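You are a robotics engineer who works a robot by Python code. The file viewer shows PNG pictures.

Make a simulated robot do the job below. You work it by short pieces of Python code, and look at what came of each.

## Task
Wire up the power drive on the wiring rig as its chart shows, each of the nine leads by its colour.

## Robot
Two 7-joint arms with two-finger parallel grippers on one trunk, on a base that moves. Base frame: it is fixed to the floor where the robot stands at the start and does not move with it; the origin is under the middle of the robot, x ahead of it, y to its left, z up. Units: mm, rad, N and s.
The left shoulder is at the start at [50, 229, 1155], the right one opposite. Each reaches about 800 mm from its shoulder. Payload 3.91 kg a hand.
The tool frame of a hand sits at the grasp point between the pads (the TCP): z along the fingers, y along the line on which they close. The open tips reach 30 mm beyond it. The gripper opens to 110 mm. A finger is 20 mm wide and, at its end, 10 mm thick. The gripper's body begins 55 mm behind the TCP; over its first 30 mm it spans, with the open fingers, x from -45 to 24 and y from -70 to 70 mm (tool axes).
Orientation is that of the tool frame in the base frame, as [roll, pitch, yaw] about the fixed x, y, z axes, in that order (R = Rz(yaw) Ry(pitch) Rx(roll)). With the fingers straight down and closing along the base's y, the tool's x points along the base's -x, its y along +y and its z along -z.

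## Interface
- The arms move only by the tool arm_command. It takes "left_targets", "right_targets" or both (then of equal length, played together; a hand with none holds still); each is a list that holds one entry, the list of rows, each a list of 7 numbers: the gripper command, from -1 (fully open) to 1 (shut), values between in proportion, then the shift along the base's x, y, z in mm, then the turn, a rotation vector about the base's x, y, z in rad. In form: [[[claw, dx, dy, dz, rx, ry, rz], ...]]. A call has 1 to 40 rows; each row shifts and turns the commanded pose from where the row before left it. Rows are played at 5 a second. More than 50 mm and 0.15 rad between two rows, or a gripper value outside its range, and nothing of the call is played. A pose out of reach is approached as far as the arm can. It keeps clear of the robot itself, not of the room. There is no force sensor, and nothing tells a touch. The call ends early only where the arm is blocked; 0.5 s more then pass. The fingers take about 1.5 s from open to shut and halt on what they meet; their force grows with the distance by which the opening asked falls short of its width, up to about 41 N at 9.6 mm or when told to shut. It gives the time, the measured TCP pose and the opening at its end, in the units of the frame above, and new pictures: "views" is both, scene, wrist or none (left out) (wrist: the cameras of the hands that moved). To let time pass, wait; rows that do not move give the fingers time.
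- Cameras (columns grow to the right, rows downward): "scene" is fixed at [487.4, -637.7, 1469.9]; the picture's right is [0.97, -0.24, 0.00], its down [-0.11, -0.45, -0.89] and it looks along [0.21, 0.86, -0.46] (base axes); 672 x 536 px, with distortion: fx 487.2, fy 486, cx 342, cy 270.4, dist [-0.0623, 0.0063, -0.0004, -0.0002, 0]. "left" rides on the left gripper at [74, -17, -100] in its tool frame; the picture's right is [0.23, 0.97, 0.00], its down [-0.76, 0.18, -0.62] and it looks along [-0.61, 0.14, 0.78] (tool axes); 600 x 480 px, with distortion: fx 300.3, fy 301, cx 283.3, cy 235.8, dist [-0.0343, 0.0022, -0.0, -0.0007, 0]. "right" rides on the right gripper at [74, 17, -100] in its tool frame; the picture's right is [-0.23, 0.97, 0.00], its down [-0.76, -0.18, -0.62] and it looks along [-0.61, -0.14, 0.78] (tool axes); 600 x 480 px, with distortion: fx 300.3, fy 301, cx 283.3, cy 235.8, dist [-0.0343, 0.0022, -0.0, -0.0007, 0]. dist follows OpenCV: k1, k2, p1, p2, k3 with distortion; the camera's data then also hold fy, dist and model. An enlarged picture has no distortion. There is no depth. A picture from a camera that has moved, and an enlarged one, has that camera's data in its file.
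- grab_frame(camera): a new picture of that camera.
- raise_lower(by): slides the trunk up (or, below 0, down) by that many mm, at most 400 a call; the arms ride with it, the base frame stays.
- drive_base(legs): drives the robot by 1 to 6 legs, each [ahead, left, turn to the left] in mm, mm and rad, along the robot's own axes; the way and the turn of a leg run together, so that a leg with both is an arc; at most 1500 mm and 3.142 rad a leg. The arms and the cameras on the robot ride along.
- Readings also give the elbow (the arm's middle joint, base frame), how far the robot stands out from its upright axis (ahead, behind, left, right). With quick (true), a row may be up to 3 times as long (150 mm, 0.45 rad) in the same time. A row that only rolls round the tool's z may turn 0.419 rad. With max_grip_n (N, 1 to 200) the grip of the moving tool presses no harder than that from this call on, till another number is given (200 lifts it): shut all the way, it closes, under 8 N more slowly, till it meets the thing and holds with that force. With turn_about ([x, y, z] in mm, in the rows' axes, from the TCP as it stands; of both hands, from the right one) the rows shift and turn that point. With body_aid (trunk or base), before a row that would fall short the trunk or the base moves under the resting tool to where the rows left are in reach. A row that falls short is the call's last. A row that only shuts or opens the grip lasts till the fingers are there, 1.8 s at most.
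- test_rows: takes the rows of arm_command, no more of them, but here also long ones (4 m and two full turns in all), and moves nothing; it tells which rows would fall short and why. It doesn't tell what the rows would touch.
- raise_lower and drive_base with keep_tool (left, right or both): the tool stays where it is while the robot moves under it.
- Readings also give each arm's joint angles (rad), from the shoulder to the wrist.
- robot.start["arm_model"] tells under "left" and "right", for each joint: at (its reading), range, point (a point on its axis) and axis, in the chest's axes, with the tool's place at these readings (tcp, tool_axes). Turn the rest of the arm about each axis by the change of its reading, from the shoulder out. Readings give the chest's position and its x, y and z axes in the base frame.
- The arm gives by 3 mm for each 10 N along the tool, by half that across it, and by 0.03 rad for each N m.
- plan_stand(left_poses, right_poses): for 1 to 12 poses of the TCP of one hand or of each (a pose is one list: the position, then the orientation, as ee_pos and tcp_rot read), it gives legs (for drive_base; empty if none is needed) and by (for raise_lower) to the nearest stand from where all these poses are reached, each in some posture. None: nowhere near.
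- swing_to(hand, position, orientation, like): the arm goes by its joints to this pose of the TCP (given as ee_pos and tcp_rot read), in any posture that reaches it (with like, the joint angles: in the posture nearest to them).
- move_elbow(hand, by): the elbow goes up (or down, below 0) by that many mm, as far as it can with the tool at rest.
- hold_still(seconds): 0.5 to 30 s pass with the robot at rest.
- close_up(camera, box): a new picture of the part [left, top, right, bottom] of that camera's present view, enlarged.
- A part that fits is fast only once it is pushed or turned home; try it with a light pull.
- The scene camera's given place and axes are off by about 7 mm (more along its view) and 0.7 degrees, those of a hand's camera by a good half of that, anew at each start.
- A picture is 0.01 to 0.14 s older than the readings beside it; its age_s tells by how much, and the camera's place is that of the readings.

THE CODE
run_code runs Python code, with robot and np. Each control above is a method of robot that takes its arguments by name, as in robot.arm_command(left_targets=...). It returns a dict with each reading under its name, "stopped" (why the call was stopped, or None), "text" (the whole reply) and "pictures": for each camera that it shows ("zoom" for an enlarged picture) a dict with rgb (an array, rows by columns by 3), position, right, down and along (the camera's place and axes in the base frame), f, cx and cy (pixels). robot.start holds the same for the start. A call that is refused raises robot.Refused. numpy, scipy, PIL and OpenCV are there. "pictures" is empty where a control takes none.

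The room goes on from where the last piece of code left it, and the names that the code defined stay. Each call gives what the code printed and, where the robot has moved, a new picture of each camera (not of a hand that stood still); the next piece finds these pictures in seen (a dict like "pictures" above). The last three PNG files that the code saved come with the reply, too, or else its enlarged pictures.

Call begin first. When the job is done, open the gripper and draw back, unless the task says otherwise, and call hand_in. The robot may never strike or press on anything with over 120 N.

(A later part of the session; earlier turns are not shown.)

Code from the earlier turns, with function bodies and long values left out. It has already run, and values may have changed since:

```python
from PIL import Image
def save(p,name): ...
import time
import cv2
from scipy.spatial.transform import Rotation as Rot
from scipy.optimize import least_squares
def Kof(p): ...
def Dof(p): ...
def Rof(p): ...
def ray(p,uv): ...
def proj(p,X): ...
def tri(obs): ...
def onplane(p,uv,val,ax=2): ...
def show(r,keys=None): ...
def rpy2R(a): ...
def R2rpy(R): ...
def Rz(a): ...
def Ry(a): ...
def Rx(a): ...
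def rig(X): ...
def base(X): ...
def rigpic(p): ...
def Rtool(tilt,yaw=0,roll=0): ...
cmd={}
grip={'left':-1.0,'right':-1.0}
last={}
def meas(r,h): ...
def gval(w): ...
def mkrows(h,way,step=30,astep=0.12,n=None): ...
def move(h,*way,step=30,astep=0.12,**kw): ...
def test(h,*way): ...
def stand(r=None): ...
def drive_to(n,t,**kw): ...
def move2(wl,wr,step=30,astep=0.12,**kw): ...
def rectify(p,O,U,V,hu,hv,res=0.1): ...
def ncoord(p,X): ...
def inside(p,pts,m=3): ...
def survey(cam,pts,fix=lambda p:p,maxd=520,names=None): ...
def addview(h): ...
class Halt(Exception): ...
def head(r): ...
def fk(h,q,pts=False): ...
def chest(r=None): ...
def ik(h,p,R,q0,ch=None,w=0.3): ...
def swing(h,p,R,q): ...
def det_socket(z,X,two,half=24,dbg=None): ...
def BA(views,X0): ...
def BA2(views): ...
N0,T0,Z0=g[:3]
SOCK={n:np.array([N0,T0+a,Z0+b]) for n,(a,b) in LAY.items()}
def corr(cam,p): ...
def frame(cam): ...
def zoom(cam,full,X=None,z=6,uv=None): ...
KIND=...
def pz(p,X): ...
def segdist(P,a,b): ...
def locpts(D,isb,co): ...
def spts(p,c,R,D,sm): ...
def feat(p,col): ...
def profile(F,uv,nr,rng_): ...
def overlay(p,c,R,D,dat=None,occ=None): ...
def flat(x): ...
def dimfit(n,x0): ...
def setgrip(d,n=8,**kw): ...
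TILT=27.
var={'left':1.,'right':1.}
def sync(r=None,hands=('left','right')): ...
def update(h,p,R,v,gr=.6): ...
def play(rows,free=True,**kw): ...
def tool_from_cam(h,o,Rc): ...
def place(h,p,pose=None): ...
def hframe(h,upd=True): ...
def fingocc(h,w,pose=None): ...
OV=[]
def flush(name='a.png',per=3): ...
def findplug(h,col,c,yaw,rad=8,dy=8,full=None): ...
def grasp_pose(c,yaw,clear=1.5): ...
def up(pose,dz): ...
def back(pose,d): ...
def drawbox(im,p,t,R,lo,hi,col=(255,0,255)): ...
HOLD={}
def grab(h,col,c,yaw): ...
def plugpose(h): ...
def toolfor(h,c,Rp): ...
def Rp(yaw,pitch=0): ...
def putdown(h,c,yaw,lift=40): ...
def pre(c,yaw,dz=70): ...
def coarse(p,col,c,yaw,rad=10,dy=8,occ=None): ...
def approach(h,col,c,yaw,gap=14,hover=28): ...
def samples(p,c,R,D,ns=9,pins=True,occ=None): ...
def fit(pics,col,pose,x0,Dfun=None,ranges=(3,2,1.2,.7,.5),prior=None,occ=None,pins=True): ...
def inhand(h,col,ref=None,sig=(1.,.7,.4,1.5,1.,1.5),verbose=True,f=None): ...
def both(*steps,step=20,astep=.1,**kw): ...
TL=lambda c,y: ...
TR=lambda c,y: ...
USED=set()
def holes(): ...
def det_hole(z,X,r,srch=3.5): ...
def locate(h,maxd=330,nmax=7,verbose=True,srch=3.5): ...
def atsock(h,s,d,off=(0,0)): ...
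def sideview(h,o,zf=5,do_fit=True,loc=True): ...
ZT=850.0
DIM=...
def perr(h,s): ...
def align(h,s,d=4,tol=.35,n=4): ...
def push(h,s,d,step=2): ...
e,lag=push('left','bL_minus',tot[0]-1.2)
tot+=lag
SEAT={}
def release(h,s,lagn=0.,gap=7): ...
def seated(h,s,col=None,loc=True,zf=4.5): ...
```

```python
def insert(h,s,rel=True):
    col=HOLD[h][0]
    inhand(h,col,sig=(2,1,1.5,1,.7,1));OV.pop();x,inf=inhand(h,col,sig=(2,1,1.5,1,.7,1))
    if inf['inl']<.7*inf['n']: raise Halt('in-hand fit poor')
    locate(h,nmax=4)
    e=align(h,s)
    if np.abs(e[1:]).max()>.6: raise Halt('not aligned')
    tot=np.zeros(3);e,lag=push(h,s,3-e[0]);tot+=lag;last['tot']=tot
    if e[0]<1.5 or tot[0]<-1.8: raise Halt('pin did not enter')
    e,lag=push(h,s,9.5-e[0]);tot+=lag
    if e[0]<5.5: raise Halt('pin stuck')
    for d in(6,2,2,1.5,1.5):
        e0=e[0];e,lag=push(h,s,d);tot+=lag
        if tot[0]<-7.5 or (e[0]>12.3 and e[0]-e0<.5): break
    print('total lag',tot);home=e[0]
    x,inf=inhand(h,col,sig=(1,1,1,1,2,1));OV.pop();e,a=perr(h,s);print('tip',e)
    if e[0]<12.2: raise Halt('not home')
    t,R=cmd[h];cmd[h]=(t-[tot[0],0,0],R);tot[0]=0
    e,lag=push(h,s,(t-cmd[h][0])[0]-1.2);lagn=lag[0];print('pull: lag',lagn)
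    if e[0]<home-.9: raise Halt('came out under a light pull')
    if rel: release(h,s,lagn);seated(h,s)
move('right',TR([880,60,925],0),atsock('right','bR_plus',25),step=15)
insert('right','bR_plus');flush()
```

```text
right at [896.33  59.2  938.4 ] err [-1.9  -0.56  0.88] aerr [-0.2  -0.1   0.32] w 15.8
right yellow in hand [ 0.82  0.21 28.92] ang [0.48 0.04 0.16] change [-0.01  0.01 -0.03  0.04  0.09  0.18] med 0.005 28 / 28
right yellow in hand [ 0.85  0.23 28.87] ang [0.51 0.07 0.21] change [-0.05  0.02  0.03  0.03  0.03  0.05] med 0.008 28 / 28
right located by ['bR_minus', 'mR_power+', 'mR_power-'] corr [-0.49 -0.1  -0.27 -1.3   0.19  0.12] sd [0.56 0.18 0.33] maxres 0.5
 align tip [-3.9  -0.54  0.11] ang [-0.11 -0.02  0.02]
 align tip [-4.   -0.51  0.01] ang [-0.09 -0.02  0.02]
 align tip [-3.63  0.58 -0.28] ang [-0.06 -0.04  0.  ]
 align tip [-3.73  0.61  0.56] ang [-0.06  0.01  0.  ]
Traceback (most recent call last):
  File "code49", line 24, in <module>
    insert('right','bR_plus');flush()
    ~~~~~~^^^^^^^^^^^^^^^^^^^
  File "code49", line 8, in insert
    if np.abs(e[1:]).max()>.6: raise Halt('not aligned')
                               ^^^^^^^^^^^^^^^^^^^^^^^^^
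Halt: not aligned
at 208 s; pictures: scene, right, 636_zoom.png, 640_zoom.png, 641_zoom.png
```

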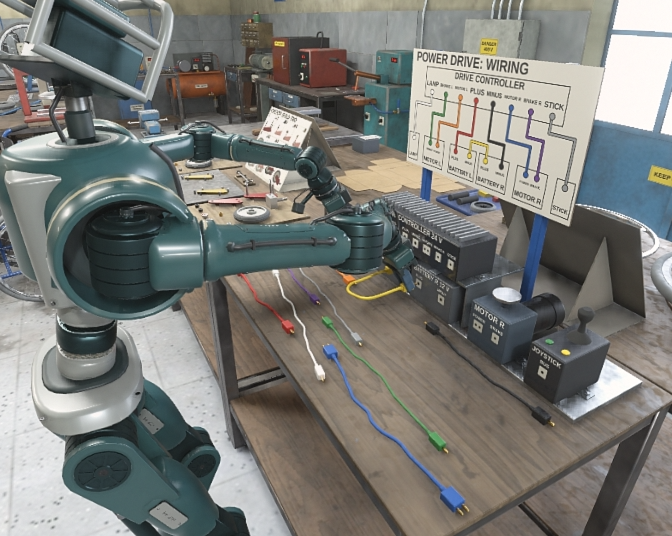

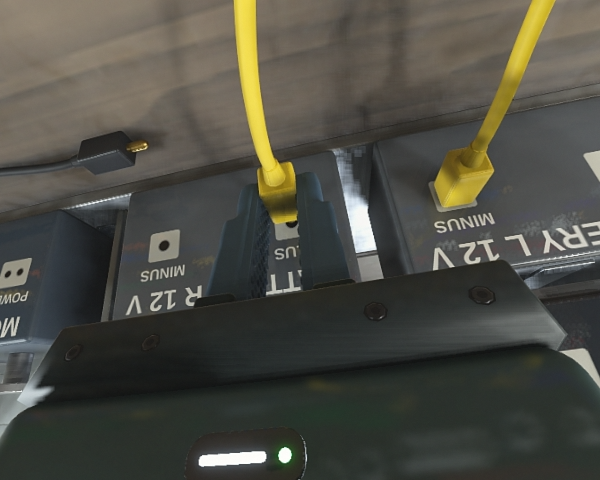

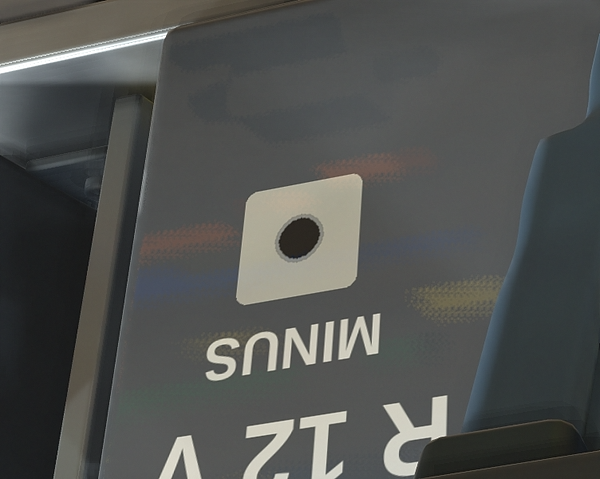

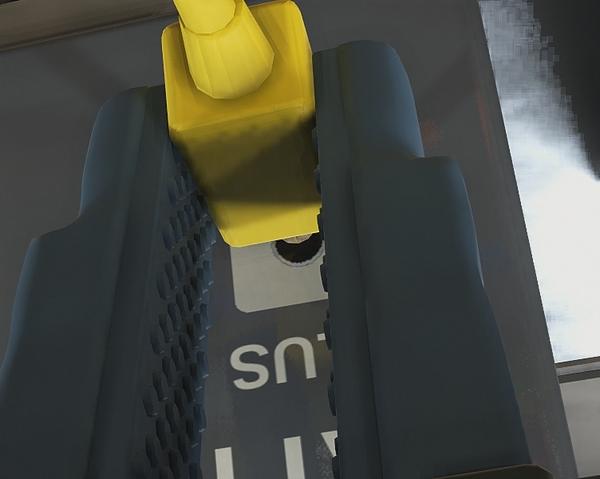

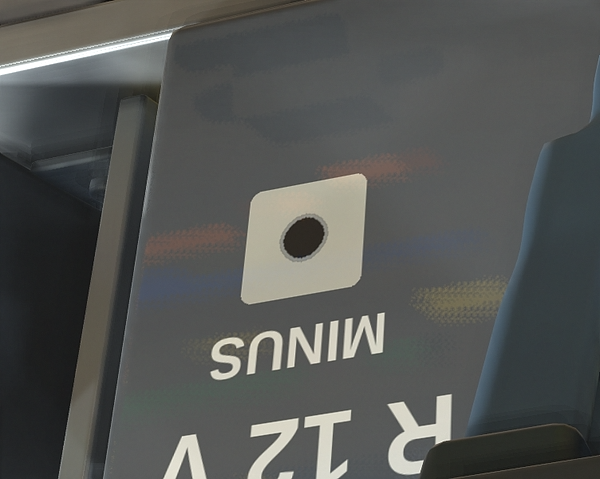

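```python
RES=.125;TA,TB,ZA,ZB=-365.,570.,895.,1060.
def bodyline(h,u): return (322-0.125*u if h=='right' else 252+0.145*u)
SHOTS=[]
def mapshot(h):
    x=locate(h,nmax=6);f=place(h,frame(h));tiles=[]
    g=np.array([[N0,t,z] for t in np.arange(TA,TB,12) for z in (925,940,952,1022,1035,1048)])
    g=g[(np.linalg.norm(g-f['position'],axis=1)<290)&((g-f['position'])@f['along']>40)];uv=proj(f,g)
    uv=uv[(uv[:,0]>0)&(uv[:,0]<600)&(uv[:,1]>0)&(uv[:,1]<bodyline(h,uv[:,0]))]
    for u0 in(100,233,366,500):
        for v0 in(80,170,260):
            if ((np.abs(uv[:,0]-u0)<70)&(np.abs(uv[:,1]-v0)<48)).sum()>2: tiles.append(zoom(h,f,uv=(u0,v0),z=3))
    SHOTS.append(dict(h=h,pose=cmd[h],w=DIM[KIND[HOLD[h][0]]]['W'] if h in HOLD else (1-grip[h])*55,tiles=tiles,f=f))
for a,b in[(([880,270,1000],Rtool(TILT,-15)),TR([880,60,940],0)),(([870,350,960],Rtool(TILT+8,0)),TR([880,10,960],0)),(([870,430,965],Rtool(TILT+8,20)),TR([890,-20,1010],0)),(([880,215,1050],Rtool(TILT+8,0)),TR([880,30,1030],0)),(([860,300,1040],Rtool(TILT+8,-20)),TR([875,0,935],10)),(([870,470,960],Rtool(TILT+8,0)),TR([870,20,1000],15))]:
    both((a,b),quiet=True);mapshot('left');mapshot('right')
Image.fromarray(np.zeros((8,8,3),np.uint8)).save('a.png')
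```

```text
left located by ['mL_power-', 'mL_power+', 'mL_brake', 'bR_plus'] corr [-0.13 -0.23  0.13  1.49  0.   -2.07] sd [0.25 0.26 0.23] maxres 0.6
right located by ['bR_minus', 'bL_plus', 'mR_power+', 'mR_power-'] corr [-0.12 -0.42 -0.54 -0.35  0.36 -0.3 ] sd [0.15 0.2  0.24] maxres 0.4
left located by ['mL_power-', 'mL_power+', 'bL_plus', 'lamp'] corr [-0.21  0.21 -0.53  0.22  0.38  0.02] sd [0.16 0.14 0.24] maxres 0.5
right located by ['bR_plus', 'mR_power+', 'mR_power-'] corr [ 0.4  -0.03  0.44 -0.02 -0.45  0.36] sd [0.32 0.33 0.29] maxres 0.5
left located by ['mL_brake', 'mL_power+', 'mL_power-'] corr [-0.12  0.04 -0.14  1.06  0.12 -0.25] sd [0.36 0.27 0.29] maxres 0.8
right located by ['c_stick', 'c_motorR-', 'c_motorR+', 'c_minus', 'bR_minus', 'bR_plus', 'c_plus'] corr [-0.29  0.23 -0.5  -0.2  -1.76 -0.88] sd [0.18 0.15 0.12] maxres 0.7
left located by ['c_brakeL', 'c_motorL-', 'c_plus', 'c_minus', 'bL_plus', 'mL_power-', 'mL_power+', 'bR_plus'] corr [ 0.47  0.45 -0.31  1.64 -1.01  0.61] sd [0.16 0.1  0.09] maxres 0.5
right located by ['c_minus', 'c_plus', 'c_motorL-', 'bR_plus', 'c_motorL+', 'bR_minus', 'c_brakeL'] corr [ 0.76 -0.32  1.06  0.1   0.17 -0.66] sd [0.24 0.16 0.18] maxres 0.6
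left located by ['c_lamp', 'c_motorL+', 'mL_power-', 'c_motorL-', 'mL_power+', 'bL_plus', 'mL_brake', 'c_plus'] corr [-0.99  0.53 -0.52 -0.31 -0.06  0.35] sd [0.17 0.18 0.2 ] maxres 0.7
right located by ['bR_plus', 'mR_power+', 'mR_power-', 'mR_brake'] corr [ 0.46 -0.59 -0.87 -1.08  0.41  0.83] sd [0.22 0.26 0.27] maxres 0.4
left located by ['mL_brake', 'mL_power+', 'mL_power-'] corr [-0.23 -0.3  -0.3  -0.75  0.24  0.15] sd [0.5  0.26 0.33] maxres 0.7
right located by ['c_motorR-', 'c_plus', 'bR_minus', 'bR_plus', 'c_motorL-', 'c_motorL+', 'mR_power+', 'c_brakeL', 'mR_power-'] corr [-0.22  0.99  0.78  0.11  0.33 -1.19] sd [0.14 0.13 0.19] maxres 0.6
at 222 s; pictures: scene, right, left, a.png
```

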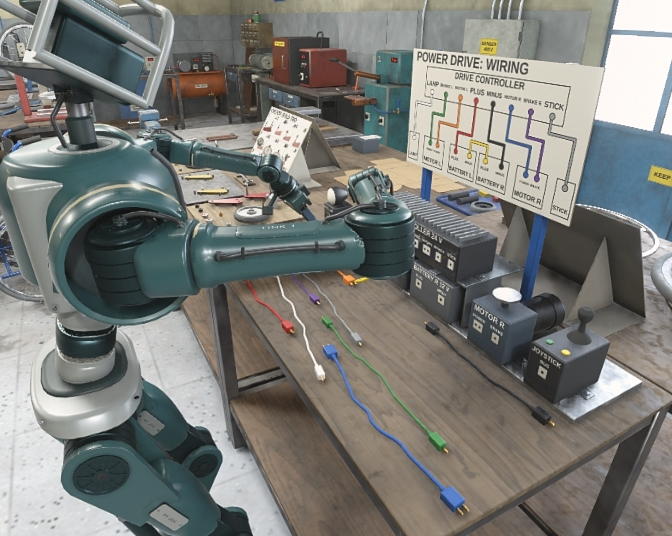

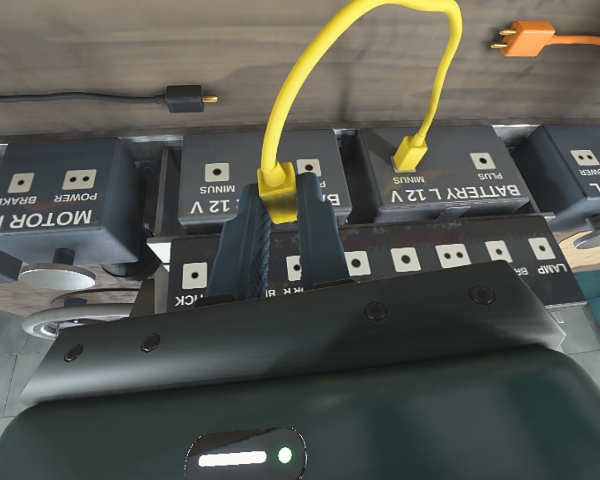

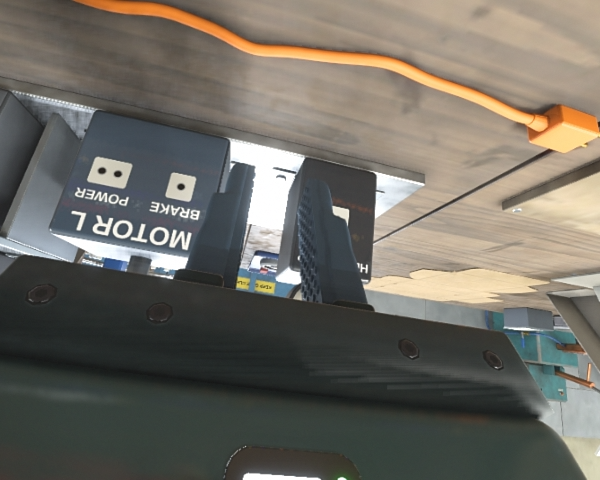

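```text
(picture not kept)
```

```python
def visible(sh,X):
    f=sh['f'];uv=proj(f,X);ok=(uv[:,0]>2)&(uv[:,0]<598)&(uv[:,1]>2)&(uv[:,1]<bodyline(sh['h'],uv[:,0])-4)&((X-f['position'])@f['along']>30)
    oc=fingocc(sh['h'],sh['w']-3,sh['pose']);oc2=fingocc(sh['h'],sh['w']+3,sh['pose']);u=pz(f,X)[0]
    return ok&~oc(f,u,X)&~oc2(f,u,X)
def ortho(sh,dn,res=.25):
    O=[N0+dn,(TA+TB)/2,(ZA+ZB)/2];hu,hv=(TB-TA)/2,(ZB-ZA)/2;acc=None
    for z in sh['tiles']:
        q=dict(z);q['rgb']=np.dstack([z['rgb'].mean(2).astype(np.float32),np.ones(z['rgb'].shape[:2],np.float32)])
        r=rectify(q,O,[0,-1,0],[0,0,-1],hu,hv,res);r[r[...,1]<.999]=0;acc=r if acc is None else acc+r
    g=np.where(acc[...,1]>0,acc[...,0]/np.maximum(acc[...,1],1e-6),np.nan)
    us=np.arange(-hu,hu+1e-6,1.);vs=np.arange(-hv,hv+1e-6,1.);G=np.array(O)+us[None,:,None]*np.array([0,-1,0])+vs[:,None,None]*np.array([0,0,-1]);X=G.reshape(-1,3)
    m=(visible(sh,X)&(np.linalg.norm(X-sh['f']['position'],axis=1)<300)).reshape(G.shape[:2])
    m=cv2.resize(m.astype(np.uint8),g.shape[::-1],interpolation=cv2.INTER_NEAREST)>0
    return np.where(m,g,np.nan)
import warnings;warnings.filterwarnings('ignore')
t0=time.time();Os=np.array([ortho(s,.3) for s in SHOTS]);print(time.time()-t0)
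med=np.nanmedian(Os,0);cnt=(~np.isnan(Os)).sum(0)
im=np.nan_to_num(med).astype(np.uint8);w=im.shape[1]//2
Image.fromarray(np.vstack([im[:,:w],im[:,w:2*w]])).save('a.png')
```

```text
47.92008018493652
at 222 s; pictures: a.png
```

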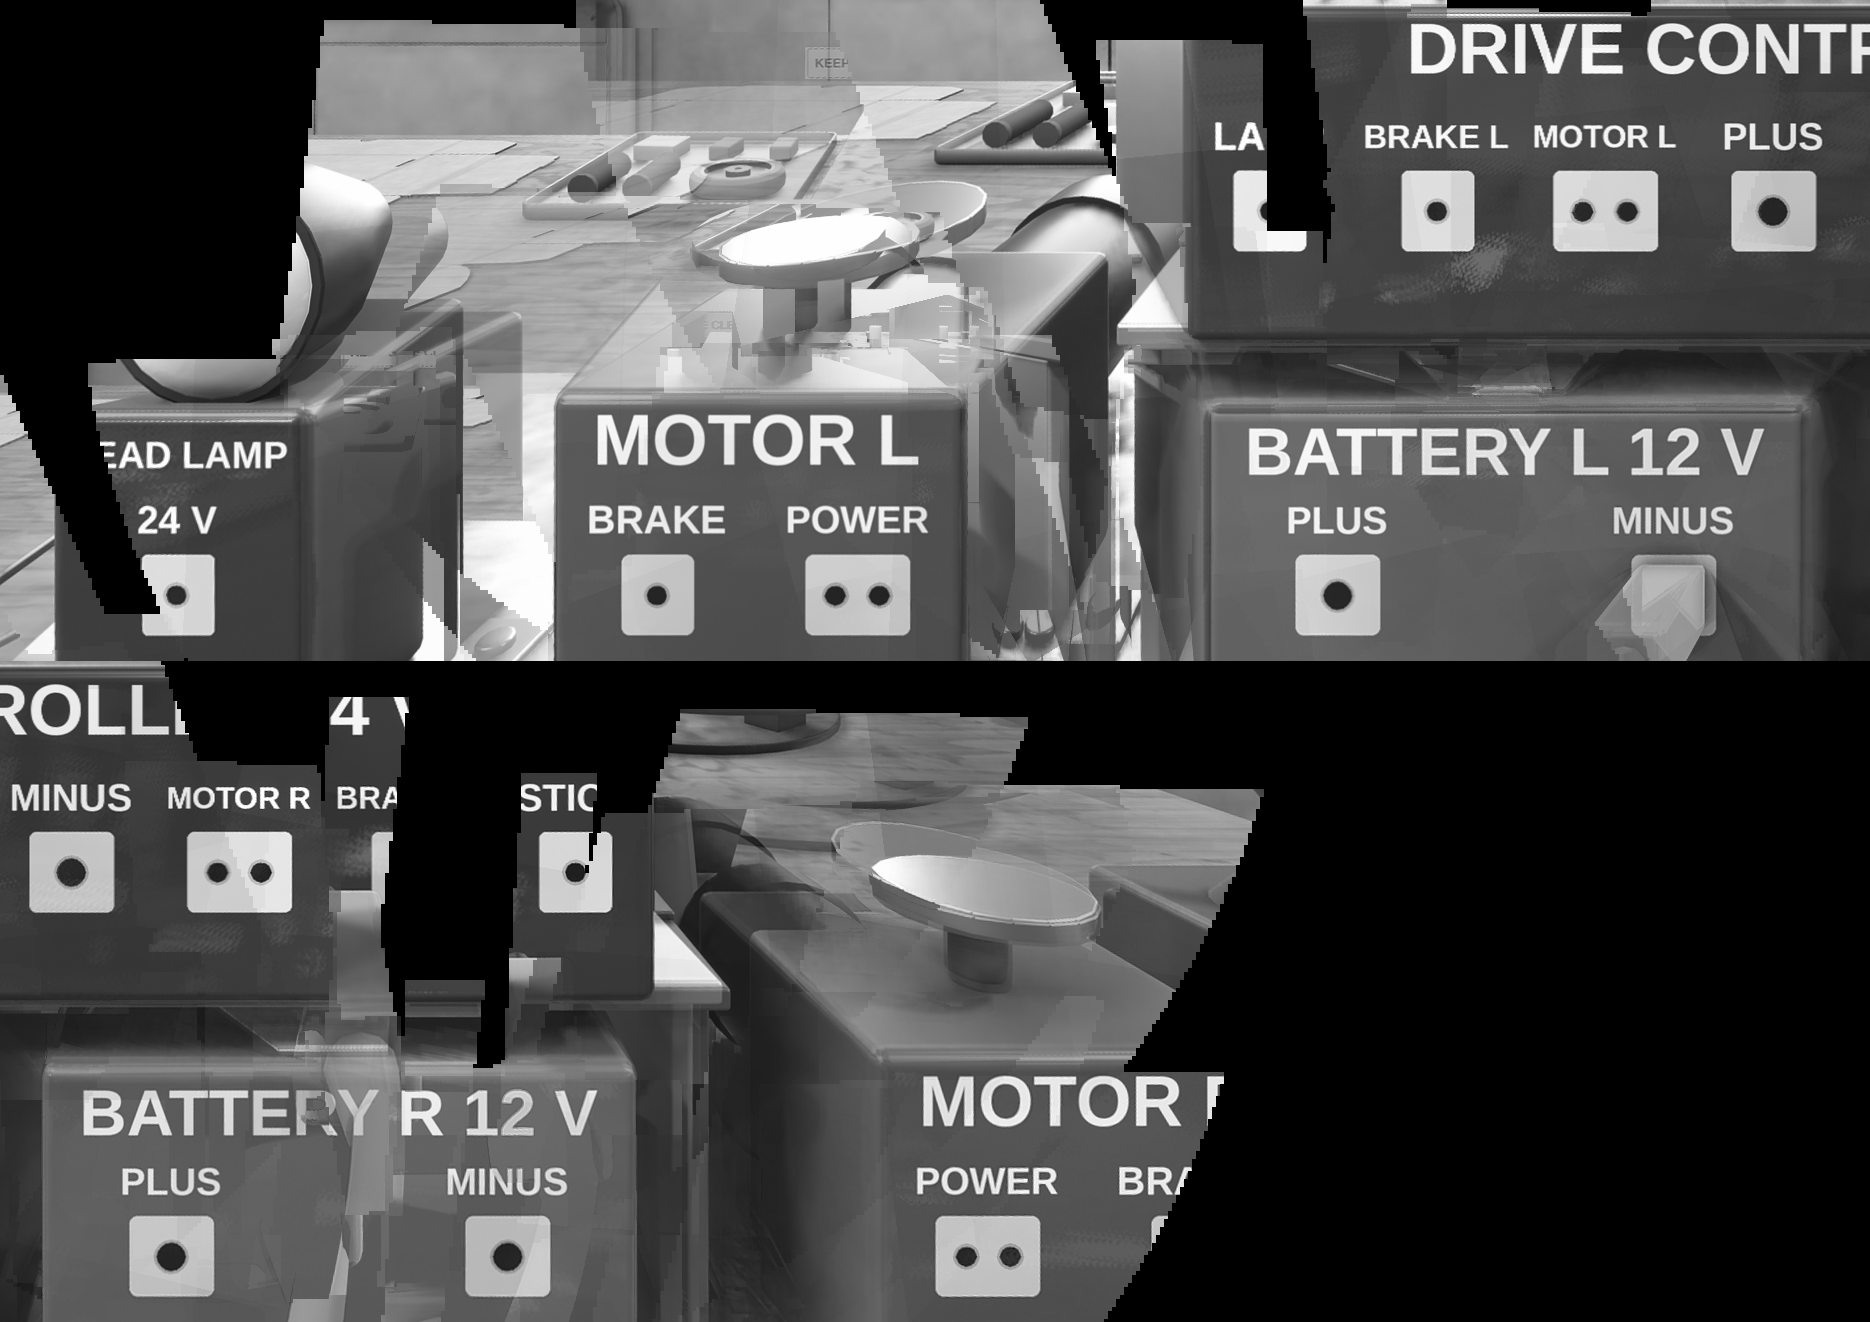

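```python
DN=.3
ROWS=[(930.3,495,560),(946,495,560),(930.3,330,430),(950,330,430),(930.3,125,262),(947,125,262),(930.3,-50,87),(947,-50,87),(930.3,-220,-118),(950,-220,-118),(930.3,-355,-273),(947,-355,-273),(1026,-58,270),(1048,-20,230)]
def makeLM():
    global LM,MAP
    MAP=np.nanmedian(Os,0);LM=[];k=22
    for z,ta,tb in ROWS:
        for t in np.arange(ta,tb,9.):
            i=int(round((ZB-z)/.25));j=int(round((TB-t)/.25));P=MAP[i-k:i+k+1,j-k:j+k+1]
            if P.shape!=(2*k+1,2*k+1) or np.isnan(P).any() or P.std()<38: continue
            gy,gx=np.gradient(P);ev=np.linalg.eigvalsh([[np.mean(gx*gx),np.mean(gx*gy)],[np.mean(gx*gy),np.mean(gy*gy)]])
            if ev[0]<60: continue
            LM.append((np.array([N0+DN,TB-j*.25,ZB-i*.25]),P.astype(np.float32)))
    print(len(LM),'landmarks')
makeLM()
def det_lm(z,X,P,srch=3.):
    half=5.5+srch;g=rectify(z,X,[0,-1,0],[0,0,-1],half,half,.125).astype(np.float32).mean(2);g=cv2.GaussianBlur(g,(0,0),.8)[::2,::2]
    m=cv2.matchTemplate(np.ascontiguousarray(g),P,cv2.TM_CCOEFF_NORMED);i,j=np.unravel_index(m.argmax(),m.shape)
    if m.max()<.88 or i in(0,m.shape[0]-1) or j in(0,m.shape[1]-1): return None
    di=.5*(m[i-1,j]-m[i+1,j])/(m[i-1,j]-2*m[i,j]+m[i+1,j]);dj=.5*(m[i,j-1]-m[i,j+1])/(m[i,j-1]-2*m[i,j]+m[i,j+1])
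    return X+[0,-((j+dj)*.25-srch),-((i+di)*.25-srch)]
def locate(h,maxd=300,nmax=4,verbose=True,srch=3.5):
    f=hframe(h);w=DIM[KIND[HOLD[h][0]]]['W'] if h in HOLD else (1-grip[h])*55
    feats=[(X,P) for X,P in LM]+[(X,r) for X,r in holes().values()];Xs=np.array([a[0] for a in feats])
    ok=visible(dict(h=h,f=f,w=w,pose=cmd[h]),Xs)&(np.linalg.norm(Xs-f['position'],axis=1)<maxd)
    uv=proj(f,Xs);ok&=(uv[:,0]>15)&(uv[:,0]<585)&(uv[:,1]>12);todo=list(np.where(ok)[0]);obs=[];cs=[]
    while todo and len(cs)<nmax:
        U=uv[todo];near=(np.abs(U[:,None]-U[None])<[75,58]).all(2).sum(1)
        sc=np.minimum(near,8)*(np.min([np.linalg.norm(U-c,axis=1) for c in cs],0).clip(0,200) if cs else 1/(40+np.abs(U[:,0]-285)))
        c=U[sc.argmax()];cs.append(c);z=zoom(h,f,uv=c,z=3)
        for i in list(todo):
            X,a=feats[i]
            if not inside(z,X+np.array([[0,p,q] for p in(-7.5,7.5) for q in(-7.5,7.5)]),1):
                if np.all(uv[i]==c): todo.remove(i)
                continue
            todo.remove(i);d=det_lm(z,X,a,srch) if isinstance(a,np.ndarray) else det_hole(z,X,a,srch)
            if d is not None: obs.append((X,ncoord(z,d),.0008 if isinstance(a,np.ndarray) else .0004))
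    if not obs: print(h,'nothing seen');return None
    t0,R0_=cmd[h];sp=max(.5,np.sqrt(var[h]));Xo=np.array([o[0] for o in obs]);Uo=np.array([o[1] for o in obs]);so=np.array([o[2] for o in obs])[:,None]
    def pose(x): return t0+x[:3],Rot.from_rotvec(x[3:]*1e-3).as_matrix()@R0_
    def raw(x):
        q=place(h,{},pose(x));c=(Xo-q['position'])@Rof(q);return (c[:,:2]/c[:,2:]-Uo)/so
    x=np.zeros(6);wt=np.ones((len(obs),1))
    for it in range(4):
        s=least_squares(lambda x:np.r_[(raw(x)*wt).ravel(),x[:3]/(sp+.5),x[3:]/3.],x);x=s.x;rr=np.linalg.norm(raw(x),axis=1);wt=1/np.sqrt(1+(rr[:,None]/1.5)**2)
    sd=np.sqrt(np.diag(np.linalg.inv(s.jac.T@s.jac)));cmd[h]=pose(x);var[h]=float(np.mean(sd[:3]**2));last['nobs']=len(obs)
    if verbose or len(obs)<4: print(h,'located by',len(obs),'corr',x,'sd',sd[:3],'res med/max',np.median(rr).round(1),rr.max().round(1))
    return x
both((([850,400,1020],Rtool(TILT,0)),TR([880,55,930],0)),(None,atsock('right','bR_plus',25)),quiet=True)
locate('right');locate('right')
insert('right','bR_plus');flush()
```

```text
115 landmarks
right located by 11 corr [ 0.27 -0.61  0.05 -1.45 -0.36  0.25] sd [0.12 0.1  0.19] res med/max 0.2 0.3
right located by 11 corr [ 0.01 -0.02 -0.   -0.37 -0.15 -0.31] sd [0.12 0.1  0.19] res med/max 0.2 0.3
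right yellow in hand [ 0.76  0.19 29.03] ang [ 0.51 -0.04  0.17] change [ 0.15 -0.04 -0.1   0.   -0.11 -0.04] med 0.009 28 / 28
right yellow in hand [ 0.73  0.19 29.07] ang [ 0.54 -0.06  0.15] change [ 0.05 -0.01 -0.03  0.03 -0.02 -0.01] med 0.005 28 / 28
right located by 11 corr [ 0.02 -0.02 -0.01 -0.43 -0.1  -0.35] sd [0.12 0.1  0.19] res med/max 0.2 0.3
 align tip [-4.1   1.48 -1.  ] ang [0.05 0.04 0.04]
 align tip [-3.83 -0.03 -0.05] ang [0.03 0.05 0.04]
 push tip [ 2.55  0.14 -0.04] ang [0.09 0.08 0.05] lag [-0.44  0.13  0.03]
 push tip [ 7.59  0.14 -0.04] ang [0.1  0.26 0.1 ] lag [-1.83 -0.04  0.12]
right at [932.74  61.11 938.4 ] err [-4.07  1.23  0.6 ] aerr [-0.11  0.55 -0.02] w 15.8
 push tip [ 9.66  0.13 -0.08] ang [-0.03  0.57  0.1 ] lag [-3.78  0.06  0.18]
 push tip [13.56  0.11 -0.11] ang [-0.01  0.61  0.11] lag [ 1.92 -0.04 -0.01]
 push tip [13.67  0.12 -0.12] ang [-0.06  0.62  0.09] lag [-1.88  0.04  0.  ]
total lag [-6.02  0.15  0.34]
right yellow in hand [ 0.79  0.15 29.02] ang [0.57 0.09 0.17] change [-0.07 -0.04  0.02  0.03  0.16  0.01] med 0.001 28 / 28
tip [13.6   0.09 -0.18]
 push tip [13.52  0.07 -0.12] ang [0.11 0.29 0.11] lag [ 0.89 -0.08 -0.28]
pull: lag 0.893698322097066
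seated bR_plus yellow gap -0.33 [ 0.09 -0.02  0.15  0.38 -0.09] 0.004 64 / 64
at 234 s; pictures: scene, right, left, a.png
```

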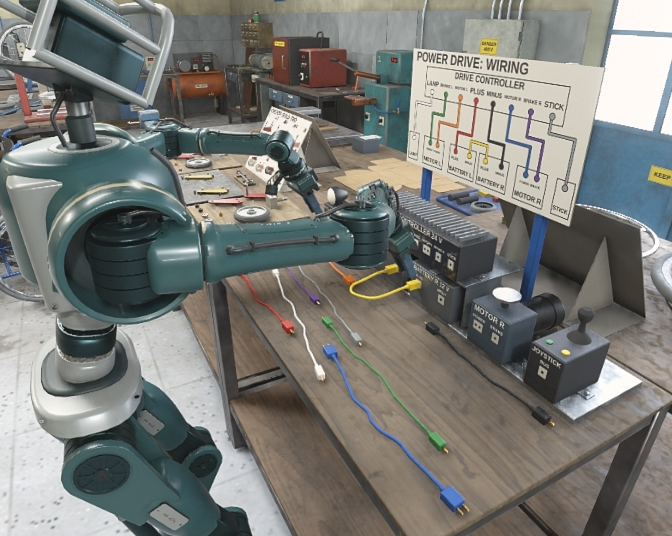

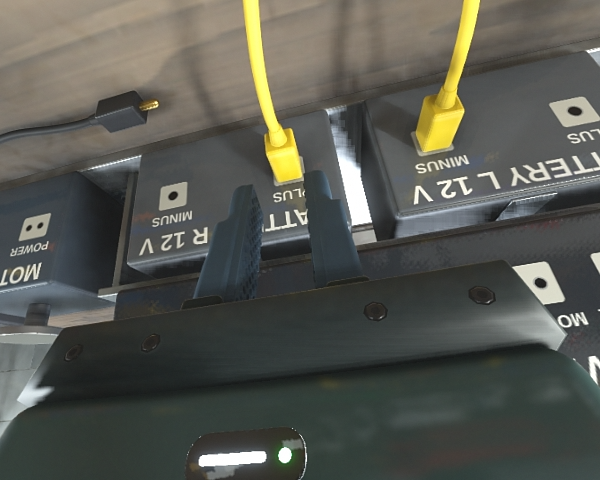

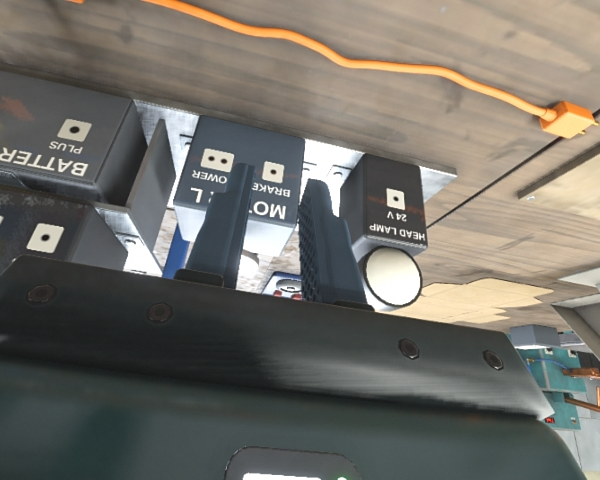

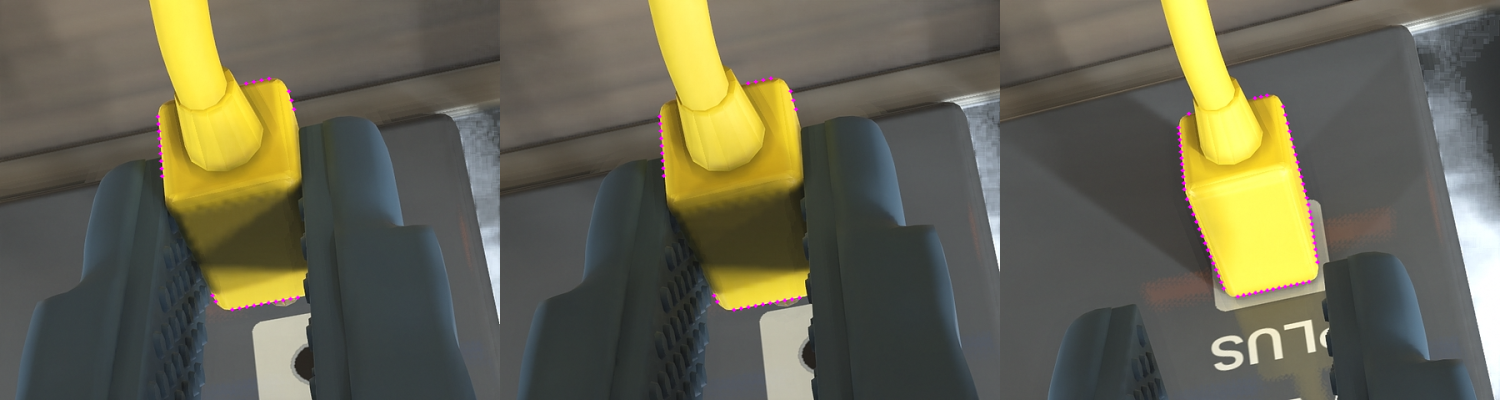

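```python
move('right',([860,20,1010],Rtool(TILT,0)),quiet=True)
n_old=len(SHOTS)
both((([850,300,1040],Rtool(TILT+8,-15)),([870,-70,1050],Rtool(TILT+8,0))),quiet=True);setgrip({'left':70,'right':70},n=3,quiet=True)
mapshot('right');mapshot('left')
both((([870,250,1060],Rtool(TILT+10,0)),([860,-10,1060],Rtool(TILT+10,0))),quiet=True);mapshot('right');mapshot('left')
both((([850,490,990],Rtool(TILT+10,10)),([850,-130,990],Rtool(TILT+10,0))),quiet=True);mapshot('right');mapshot('left')
both((([820,330,1050],Rtool(TILT,0)),([820,-50,1050],Rtool(TILT,0))),quiet=True)
drive_to(286,-190)
both((([860,-30,980],Rtool(TILT+10,0)),([840,-260,975],Rtool(TILT+10,0))),quiet=True);mapshot('right');mapshot('left')
both((([840,-90,985],Rtool(TILT+10,-15)),([850,-330,975],Rtool(TILT+10,15))),quiet=True);mapshot('right');mapshot('left')
Os=np.concatenate([Os,[ortho(s,DN) for s in SHOTS[n_old:]]]);makeLM()
im=np.nan_to_num(MAP).astype(np.uint8);im=cv2.cvtColor(im,cv2.COLOR_GRAY2RGB)
for X,P in LM: cv2.circle(im,(int((TB-X[1])*4),int((ZB-X[2])*4)),4,(255,0,0),-1)
Image.fromarray(cv2.resize(im,None,fx=.45,fy=.45,interpolation=cv2.INTER_AREA)).save('b.png')
BK_L=findplug('left','black',[926,-47],90,rad=10)[:2];BK_R=findplug('right','black',[923,-358],-90,rad=10)[:2];flush()
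```

```text
right located by 56 corr [ 0.39  0.31 -0.1  -1.32  1.16  0.07] sd [0.1  0.09 0.11] res med/max 0.2 0.8
left located by 35 corr [ 0.18  0.76 -0.01  1.44 -1.56  1.14] sd [0.2  0.23 0.19] res med/max 0.1 0.6
right located by 49 corr [ 0.5   0.66  0.38  0.85 -0.36 -1.12] sd [0.15 0.13 0.13] res med/max 0.1 1.1
left located by 54 corr [ 1.48  1.05 -0.06  0.96  0.84 -0.07] sd [0.11 0.09 0.1 ] res med/max 0.2 1.2
right located by 27 corr [-0.32 -0.6  -0.14  0.17 -0.63  0.77] sd [0.22 0.24 0.28] res med/max 0.2 0.6
left located by 26 corr [-0.27 -0.54 -0.3  -0.86  0.09  0.69] sd [0.2  0.24 0.27] res med/max 0.2 1.1
stand [ 283.91 -191.51   -0.11]
right located by 9 corr [ 0.18  0.2  -0.86  0.93  0.74 -0.67] sd [0.24 0.41 0.35] res med/max 0.2 0.6
left located by 29 corr [-0.55  0.82 -0.47 -0.38  0.03  0.43] sd [0.13 0.13 0.23] res med/max 0.2 0.8
right located by 1 corr [ 0.19  0.13  0.49  0.14 -0.61  0.11] sd [0.93 0.39 0.52] res med/max 0.1 0.1
left located by 23 corr [ 0.47 -1.3   0.35  0.26 -1.18  0.23] sd [0.19 0.29 0.31] res med/max 0.2 0.7
151 landmarks
left black plug [928.46 -46.72 858.3 ] 90.4 med 0.062 62 / 70
right black plug [ 927.99 -356.56  858.3 ] -89.9 med 0.064 66 / 70
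at 253 s; pictures: scene, right, left, b.png, a.png
```

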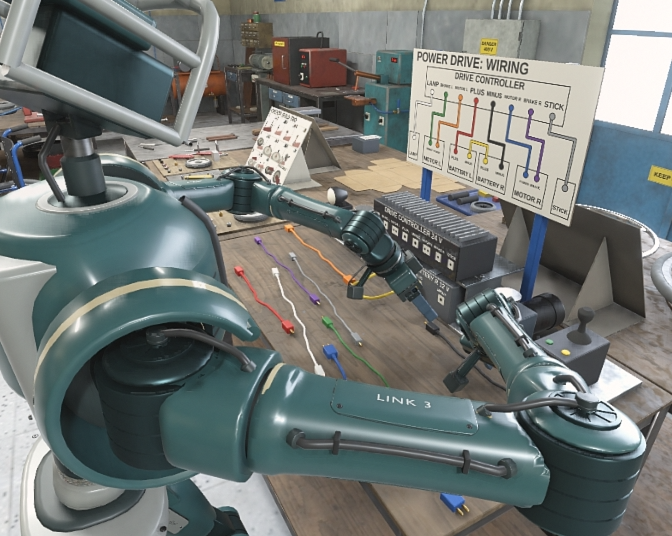

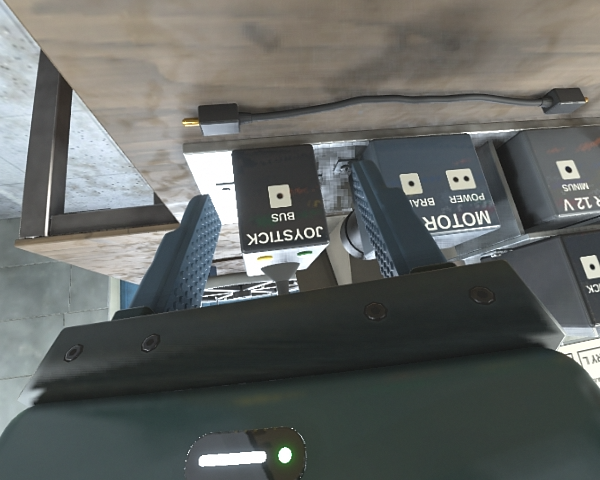

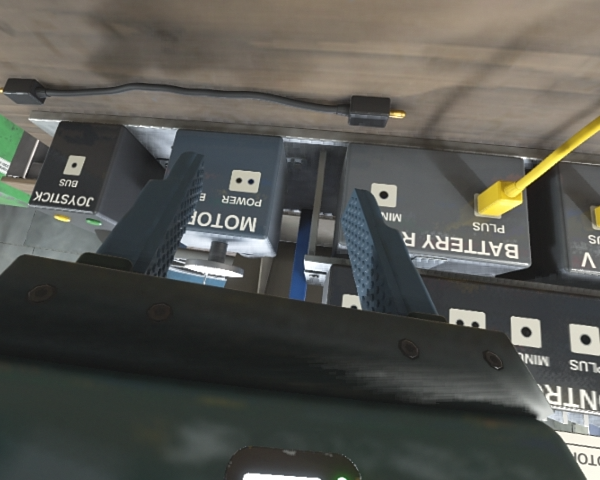

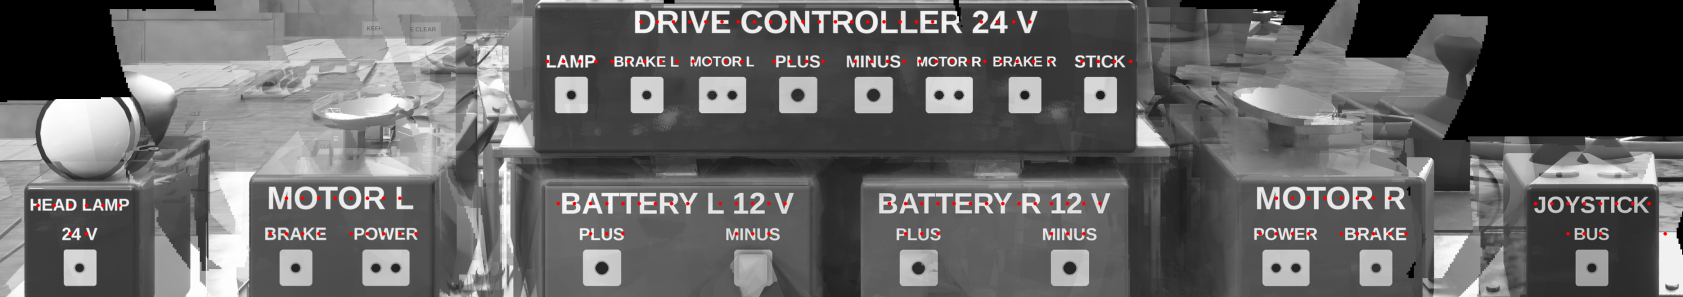

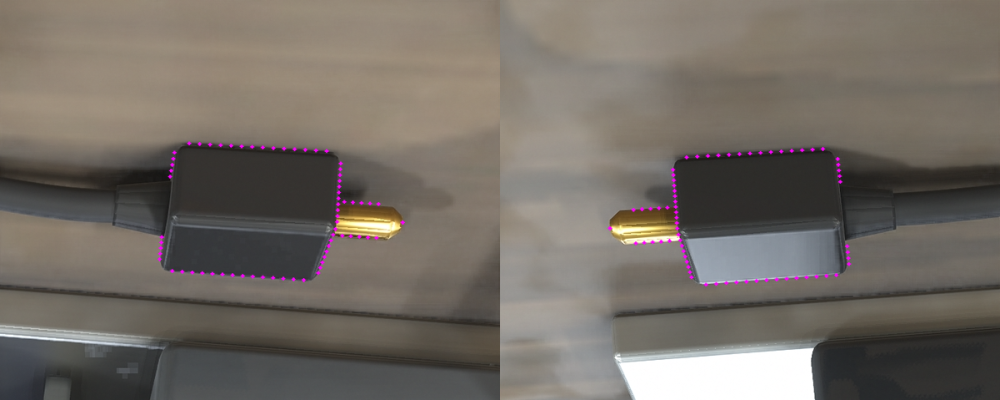

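```python
LM=[l for l in LM if l[0][1]>-348]
f=hframe('right');print('plate edge',onplane(f,(184,143),ZT),onplane(f,(420,129),ZT))
def rake(t,nc=939,clear=2.):
    a=np.radians(TILT);R=Rtool(TILT);tip=np.array([nc+10*np.cos(a),t,ZT+clear+10*np.sin(a)]);return tip-R@[0,0,30],R
grip['left']=grip['right']=gval(35.5)
both((back(rake(BK_L[0][1]),32),back(rake(BK_R[0][1]),32)))
locate('left');locate('right')
BK_L=findplug('left','black',*BK_L,rad=4,dy=2)[:2];BK_R=findplug('right','black',*BK_R,rad=4,dy=2)[:2];flush()
```

```text
plate edge [ 967.28 -392.13  850.  ] [ 971.82 -164.48  850.  ]
left at [920.91 -47.19 911.2 ] err [ 1.15 -0.47 -0.58] aerr [-0.08 -0.04  0.05] w 35.3
right at [ 917.41 -355.65  912.4 ] err [-2.35  0.91  0.62] aerr [0.02 0.24 0.16] w 35.4
left located by 3 corr [ 0.22  0.13 -0.05  0.03  0.02  1.08] sd [0.19 0.17 0.15] res med/max 0.7 0.8
right nothing seen
left black plug [928.5  -47.04 858.3 ] 89.8 med 0.065 58 / 67
right black plug [ 928.44 -356.24  858.3 ] -89.6 med 0.037 58 / 67
at 255 s; pictures: scene, right, left, a.png
```

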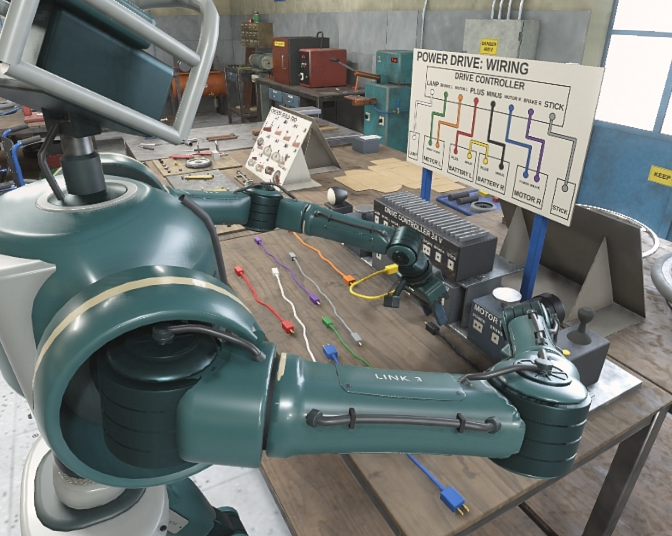

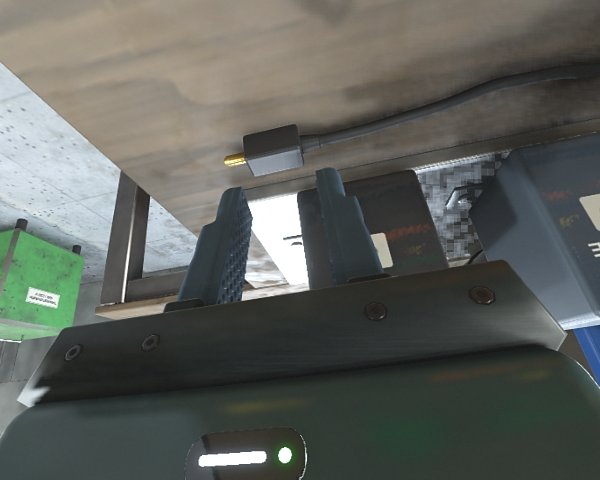

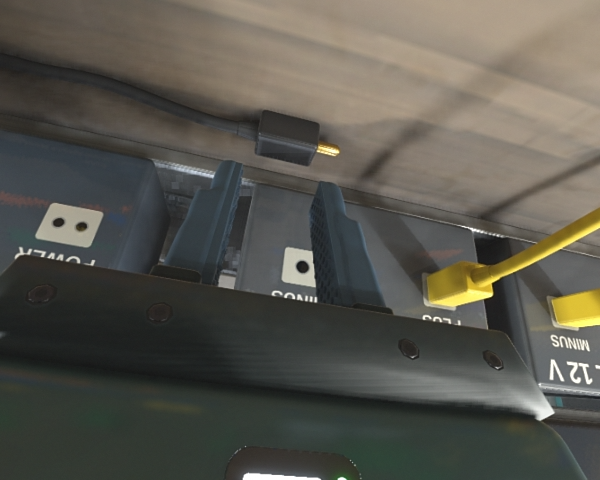

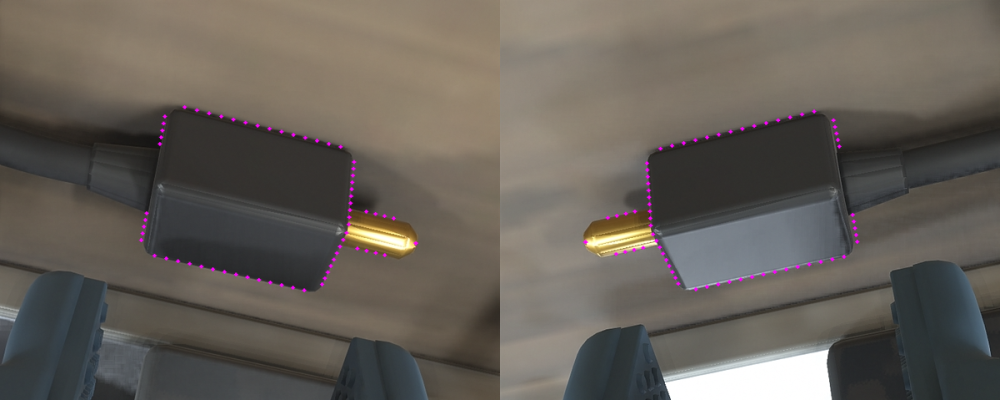

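```python
tl,tr=BK_L[0][1],BK_R[0][1]
both((rake(tl),rake(tr)),step=6)
s1=[zoom(h,hframe(h),X,3)['rgb'] for h,X in(('left',BK_L[0]),('right',BK_R[0]))]
both((rake(tl-2,868),rake(tr+2,868)),step=8)
s2=[zoom(h,hframe(h),X-[65,0,0],3)['rgb'] for h,X in(('left',BK_L[0]),('right',BK_R[0]))]
OV.extend(s1+s2);flush(per=4)
```

```text
left at [931.87 -47.62 882.7 ] err [-2.42 -0.58 -0.57] aerr [-0.08 -0.04  0.05] w 35.3
right at [ 934.43 -357.39  884.1 ] err [ 0.14 -1.14  0.83] aerr [0.02 0.24 0.16] w 35.4
left at [863.39 -47.93 882.3 ] err [ 0.1   1.11 -0.97] aerr [-0.08 -0.1   0.11] w 35.3
right at [ 864.82 -354.19  884.8 ] err [1.53 0.06 1.53] aerr [ 0.03  0.07 -0.23] w 35.4
at 259 s; pictures: scene, right, left, a.png
```

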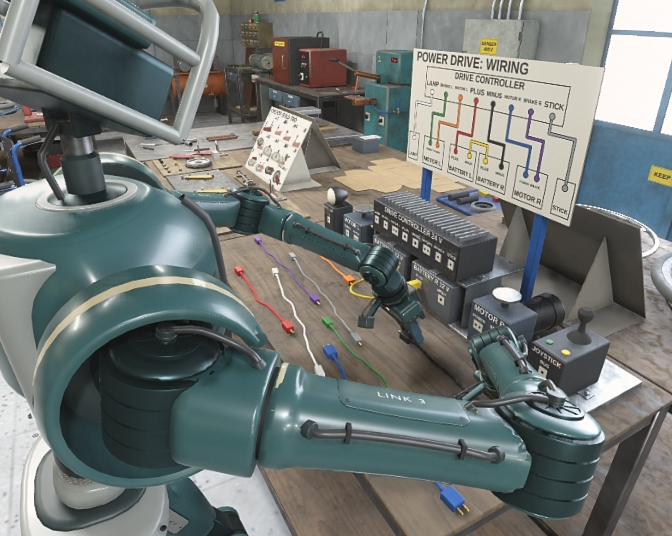

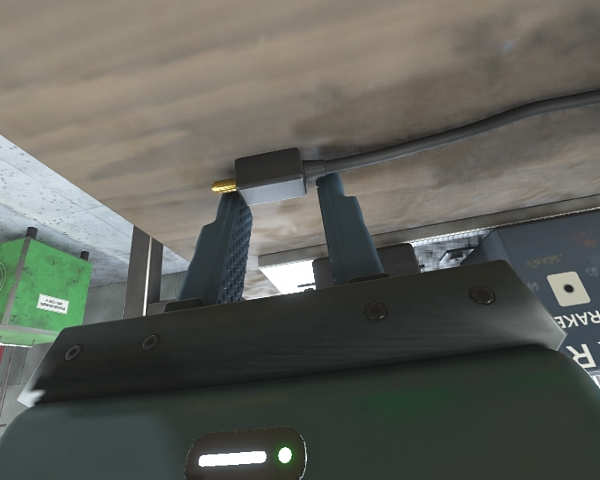

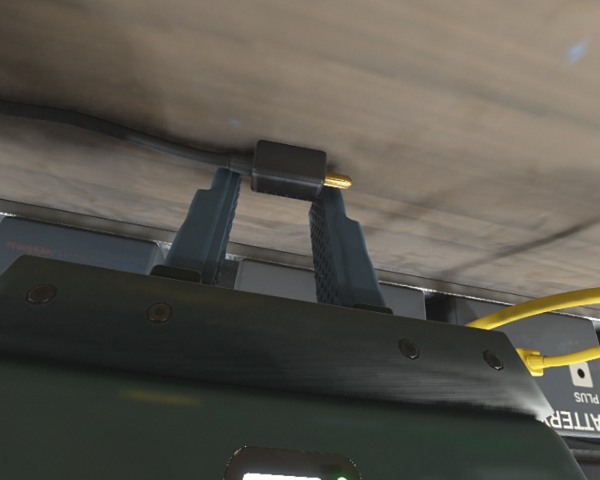

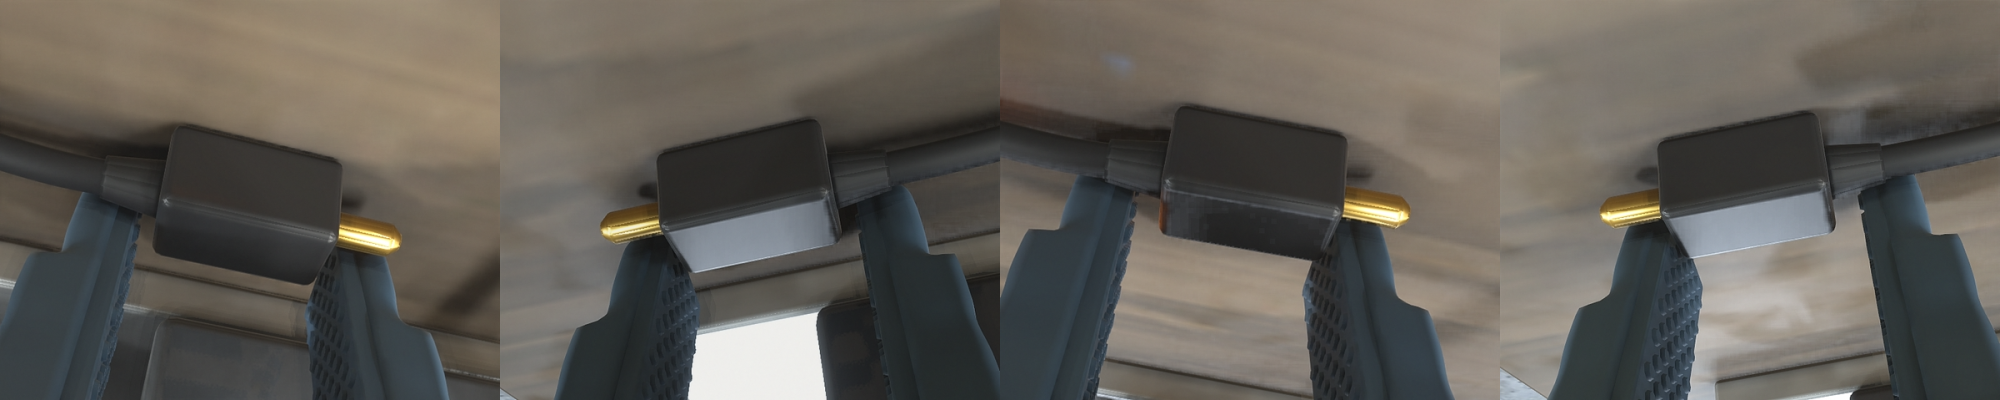

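```python
both((rake(tl-2,876),rake(tr+2,876)),(back(rake(tl-2,876),14),back(rake(tr+2,876),14)),(up(back(rake(tl-2,876),14),45),up(back(rake(tr+2,876),14),45)),step=12,quiet=True)
BK_L=findplug('left','black',[860,tl-2],90,rad=8)[:2];BK_R=findplug('right','black',[860,tr+2],-90,rad=8)[:2]
both((([850,-55,975],Rtool(TILT,45)),([820,-420,1020],Rtool(TILT,0))),(pre(*BK_L),None),quiet=True)
c,yaw,_=approach('left','black',*BK_L);flush()
```

```text
left black plug [857.84 -47.32 858.3 ] 93.5 med 0.07 70 / 73
right black plug [ 859.81 -355.56  858.3 ] -92.8 med 0.072 60 / 70
left black plug [858.48 -46.65 858.3 ] 95.0 med 0.058 57 / 66
at 265 s; pictures: scene, right, left, a.png
```

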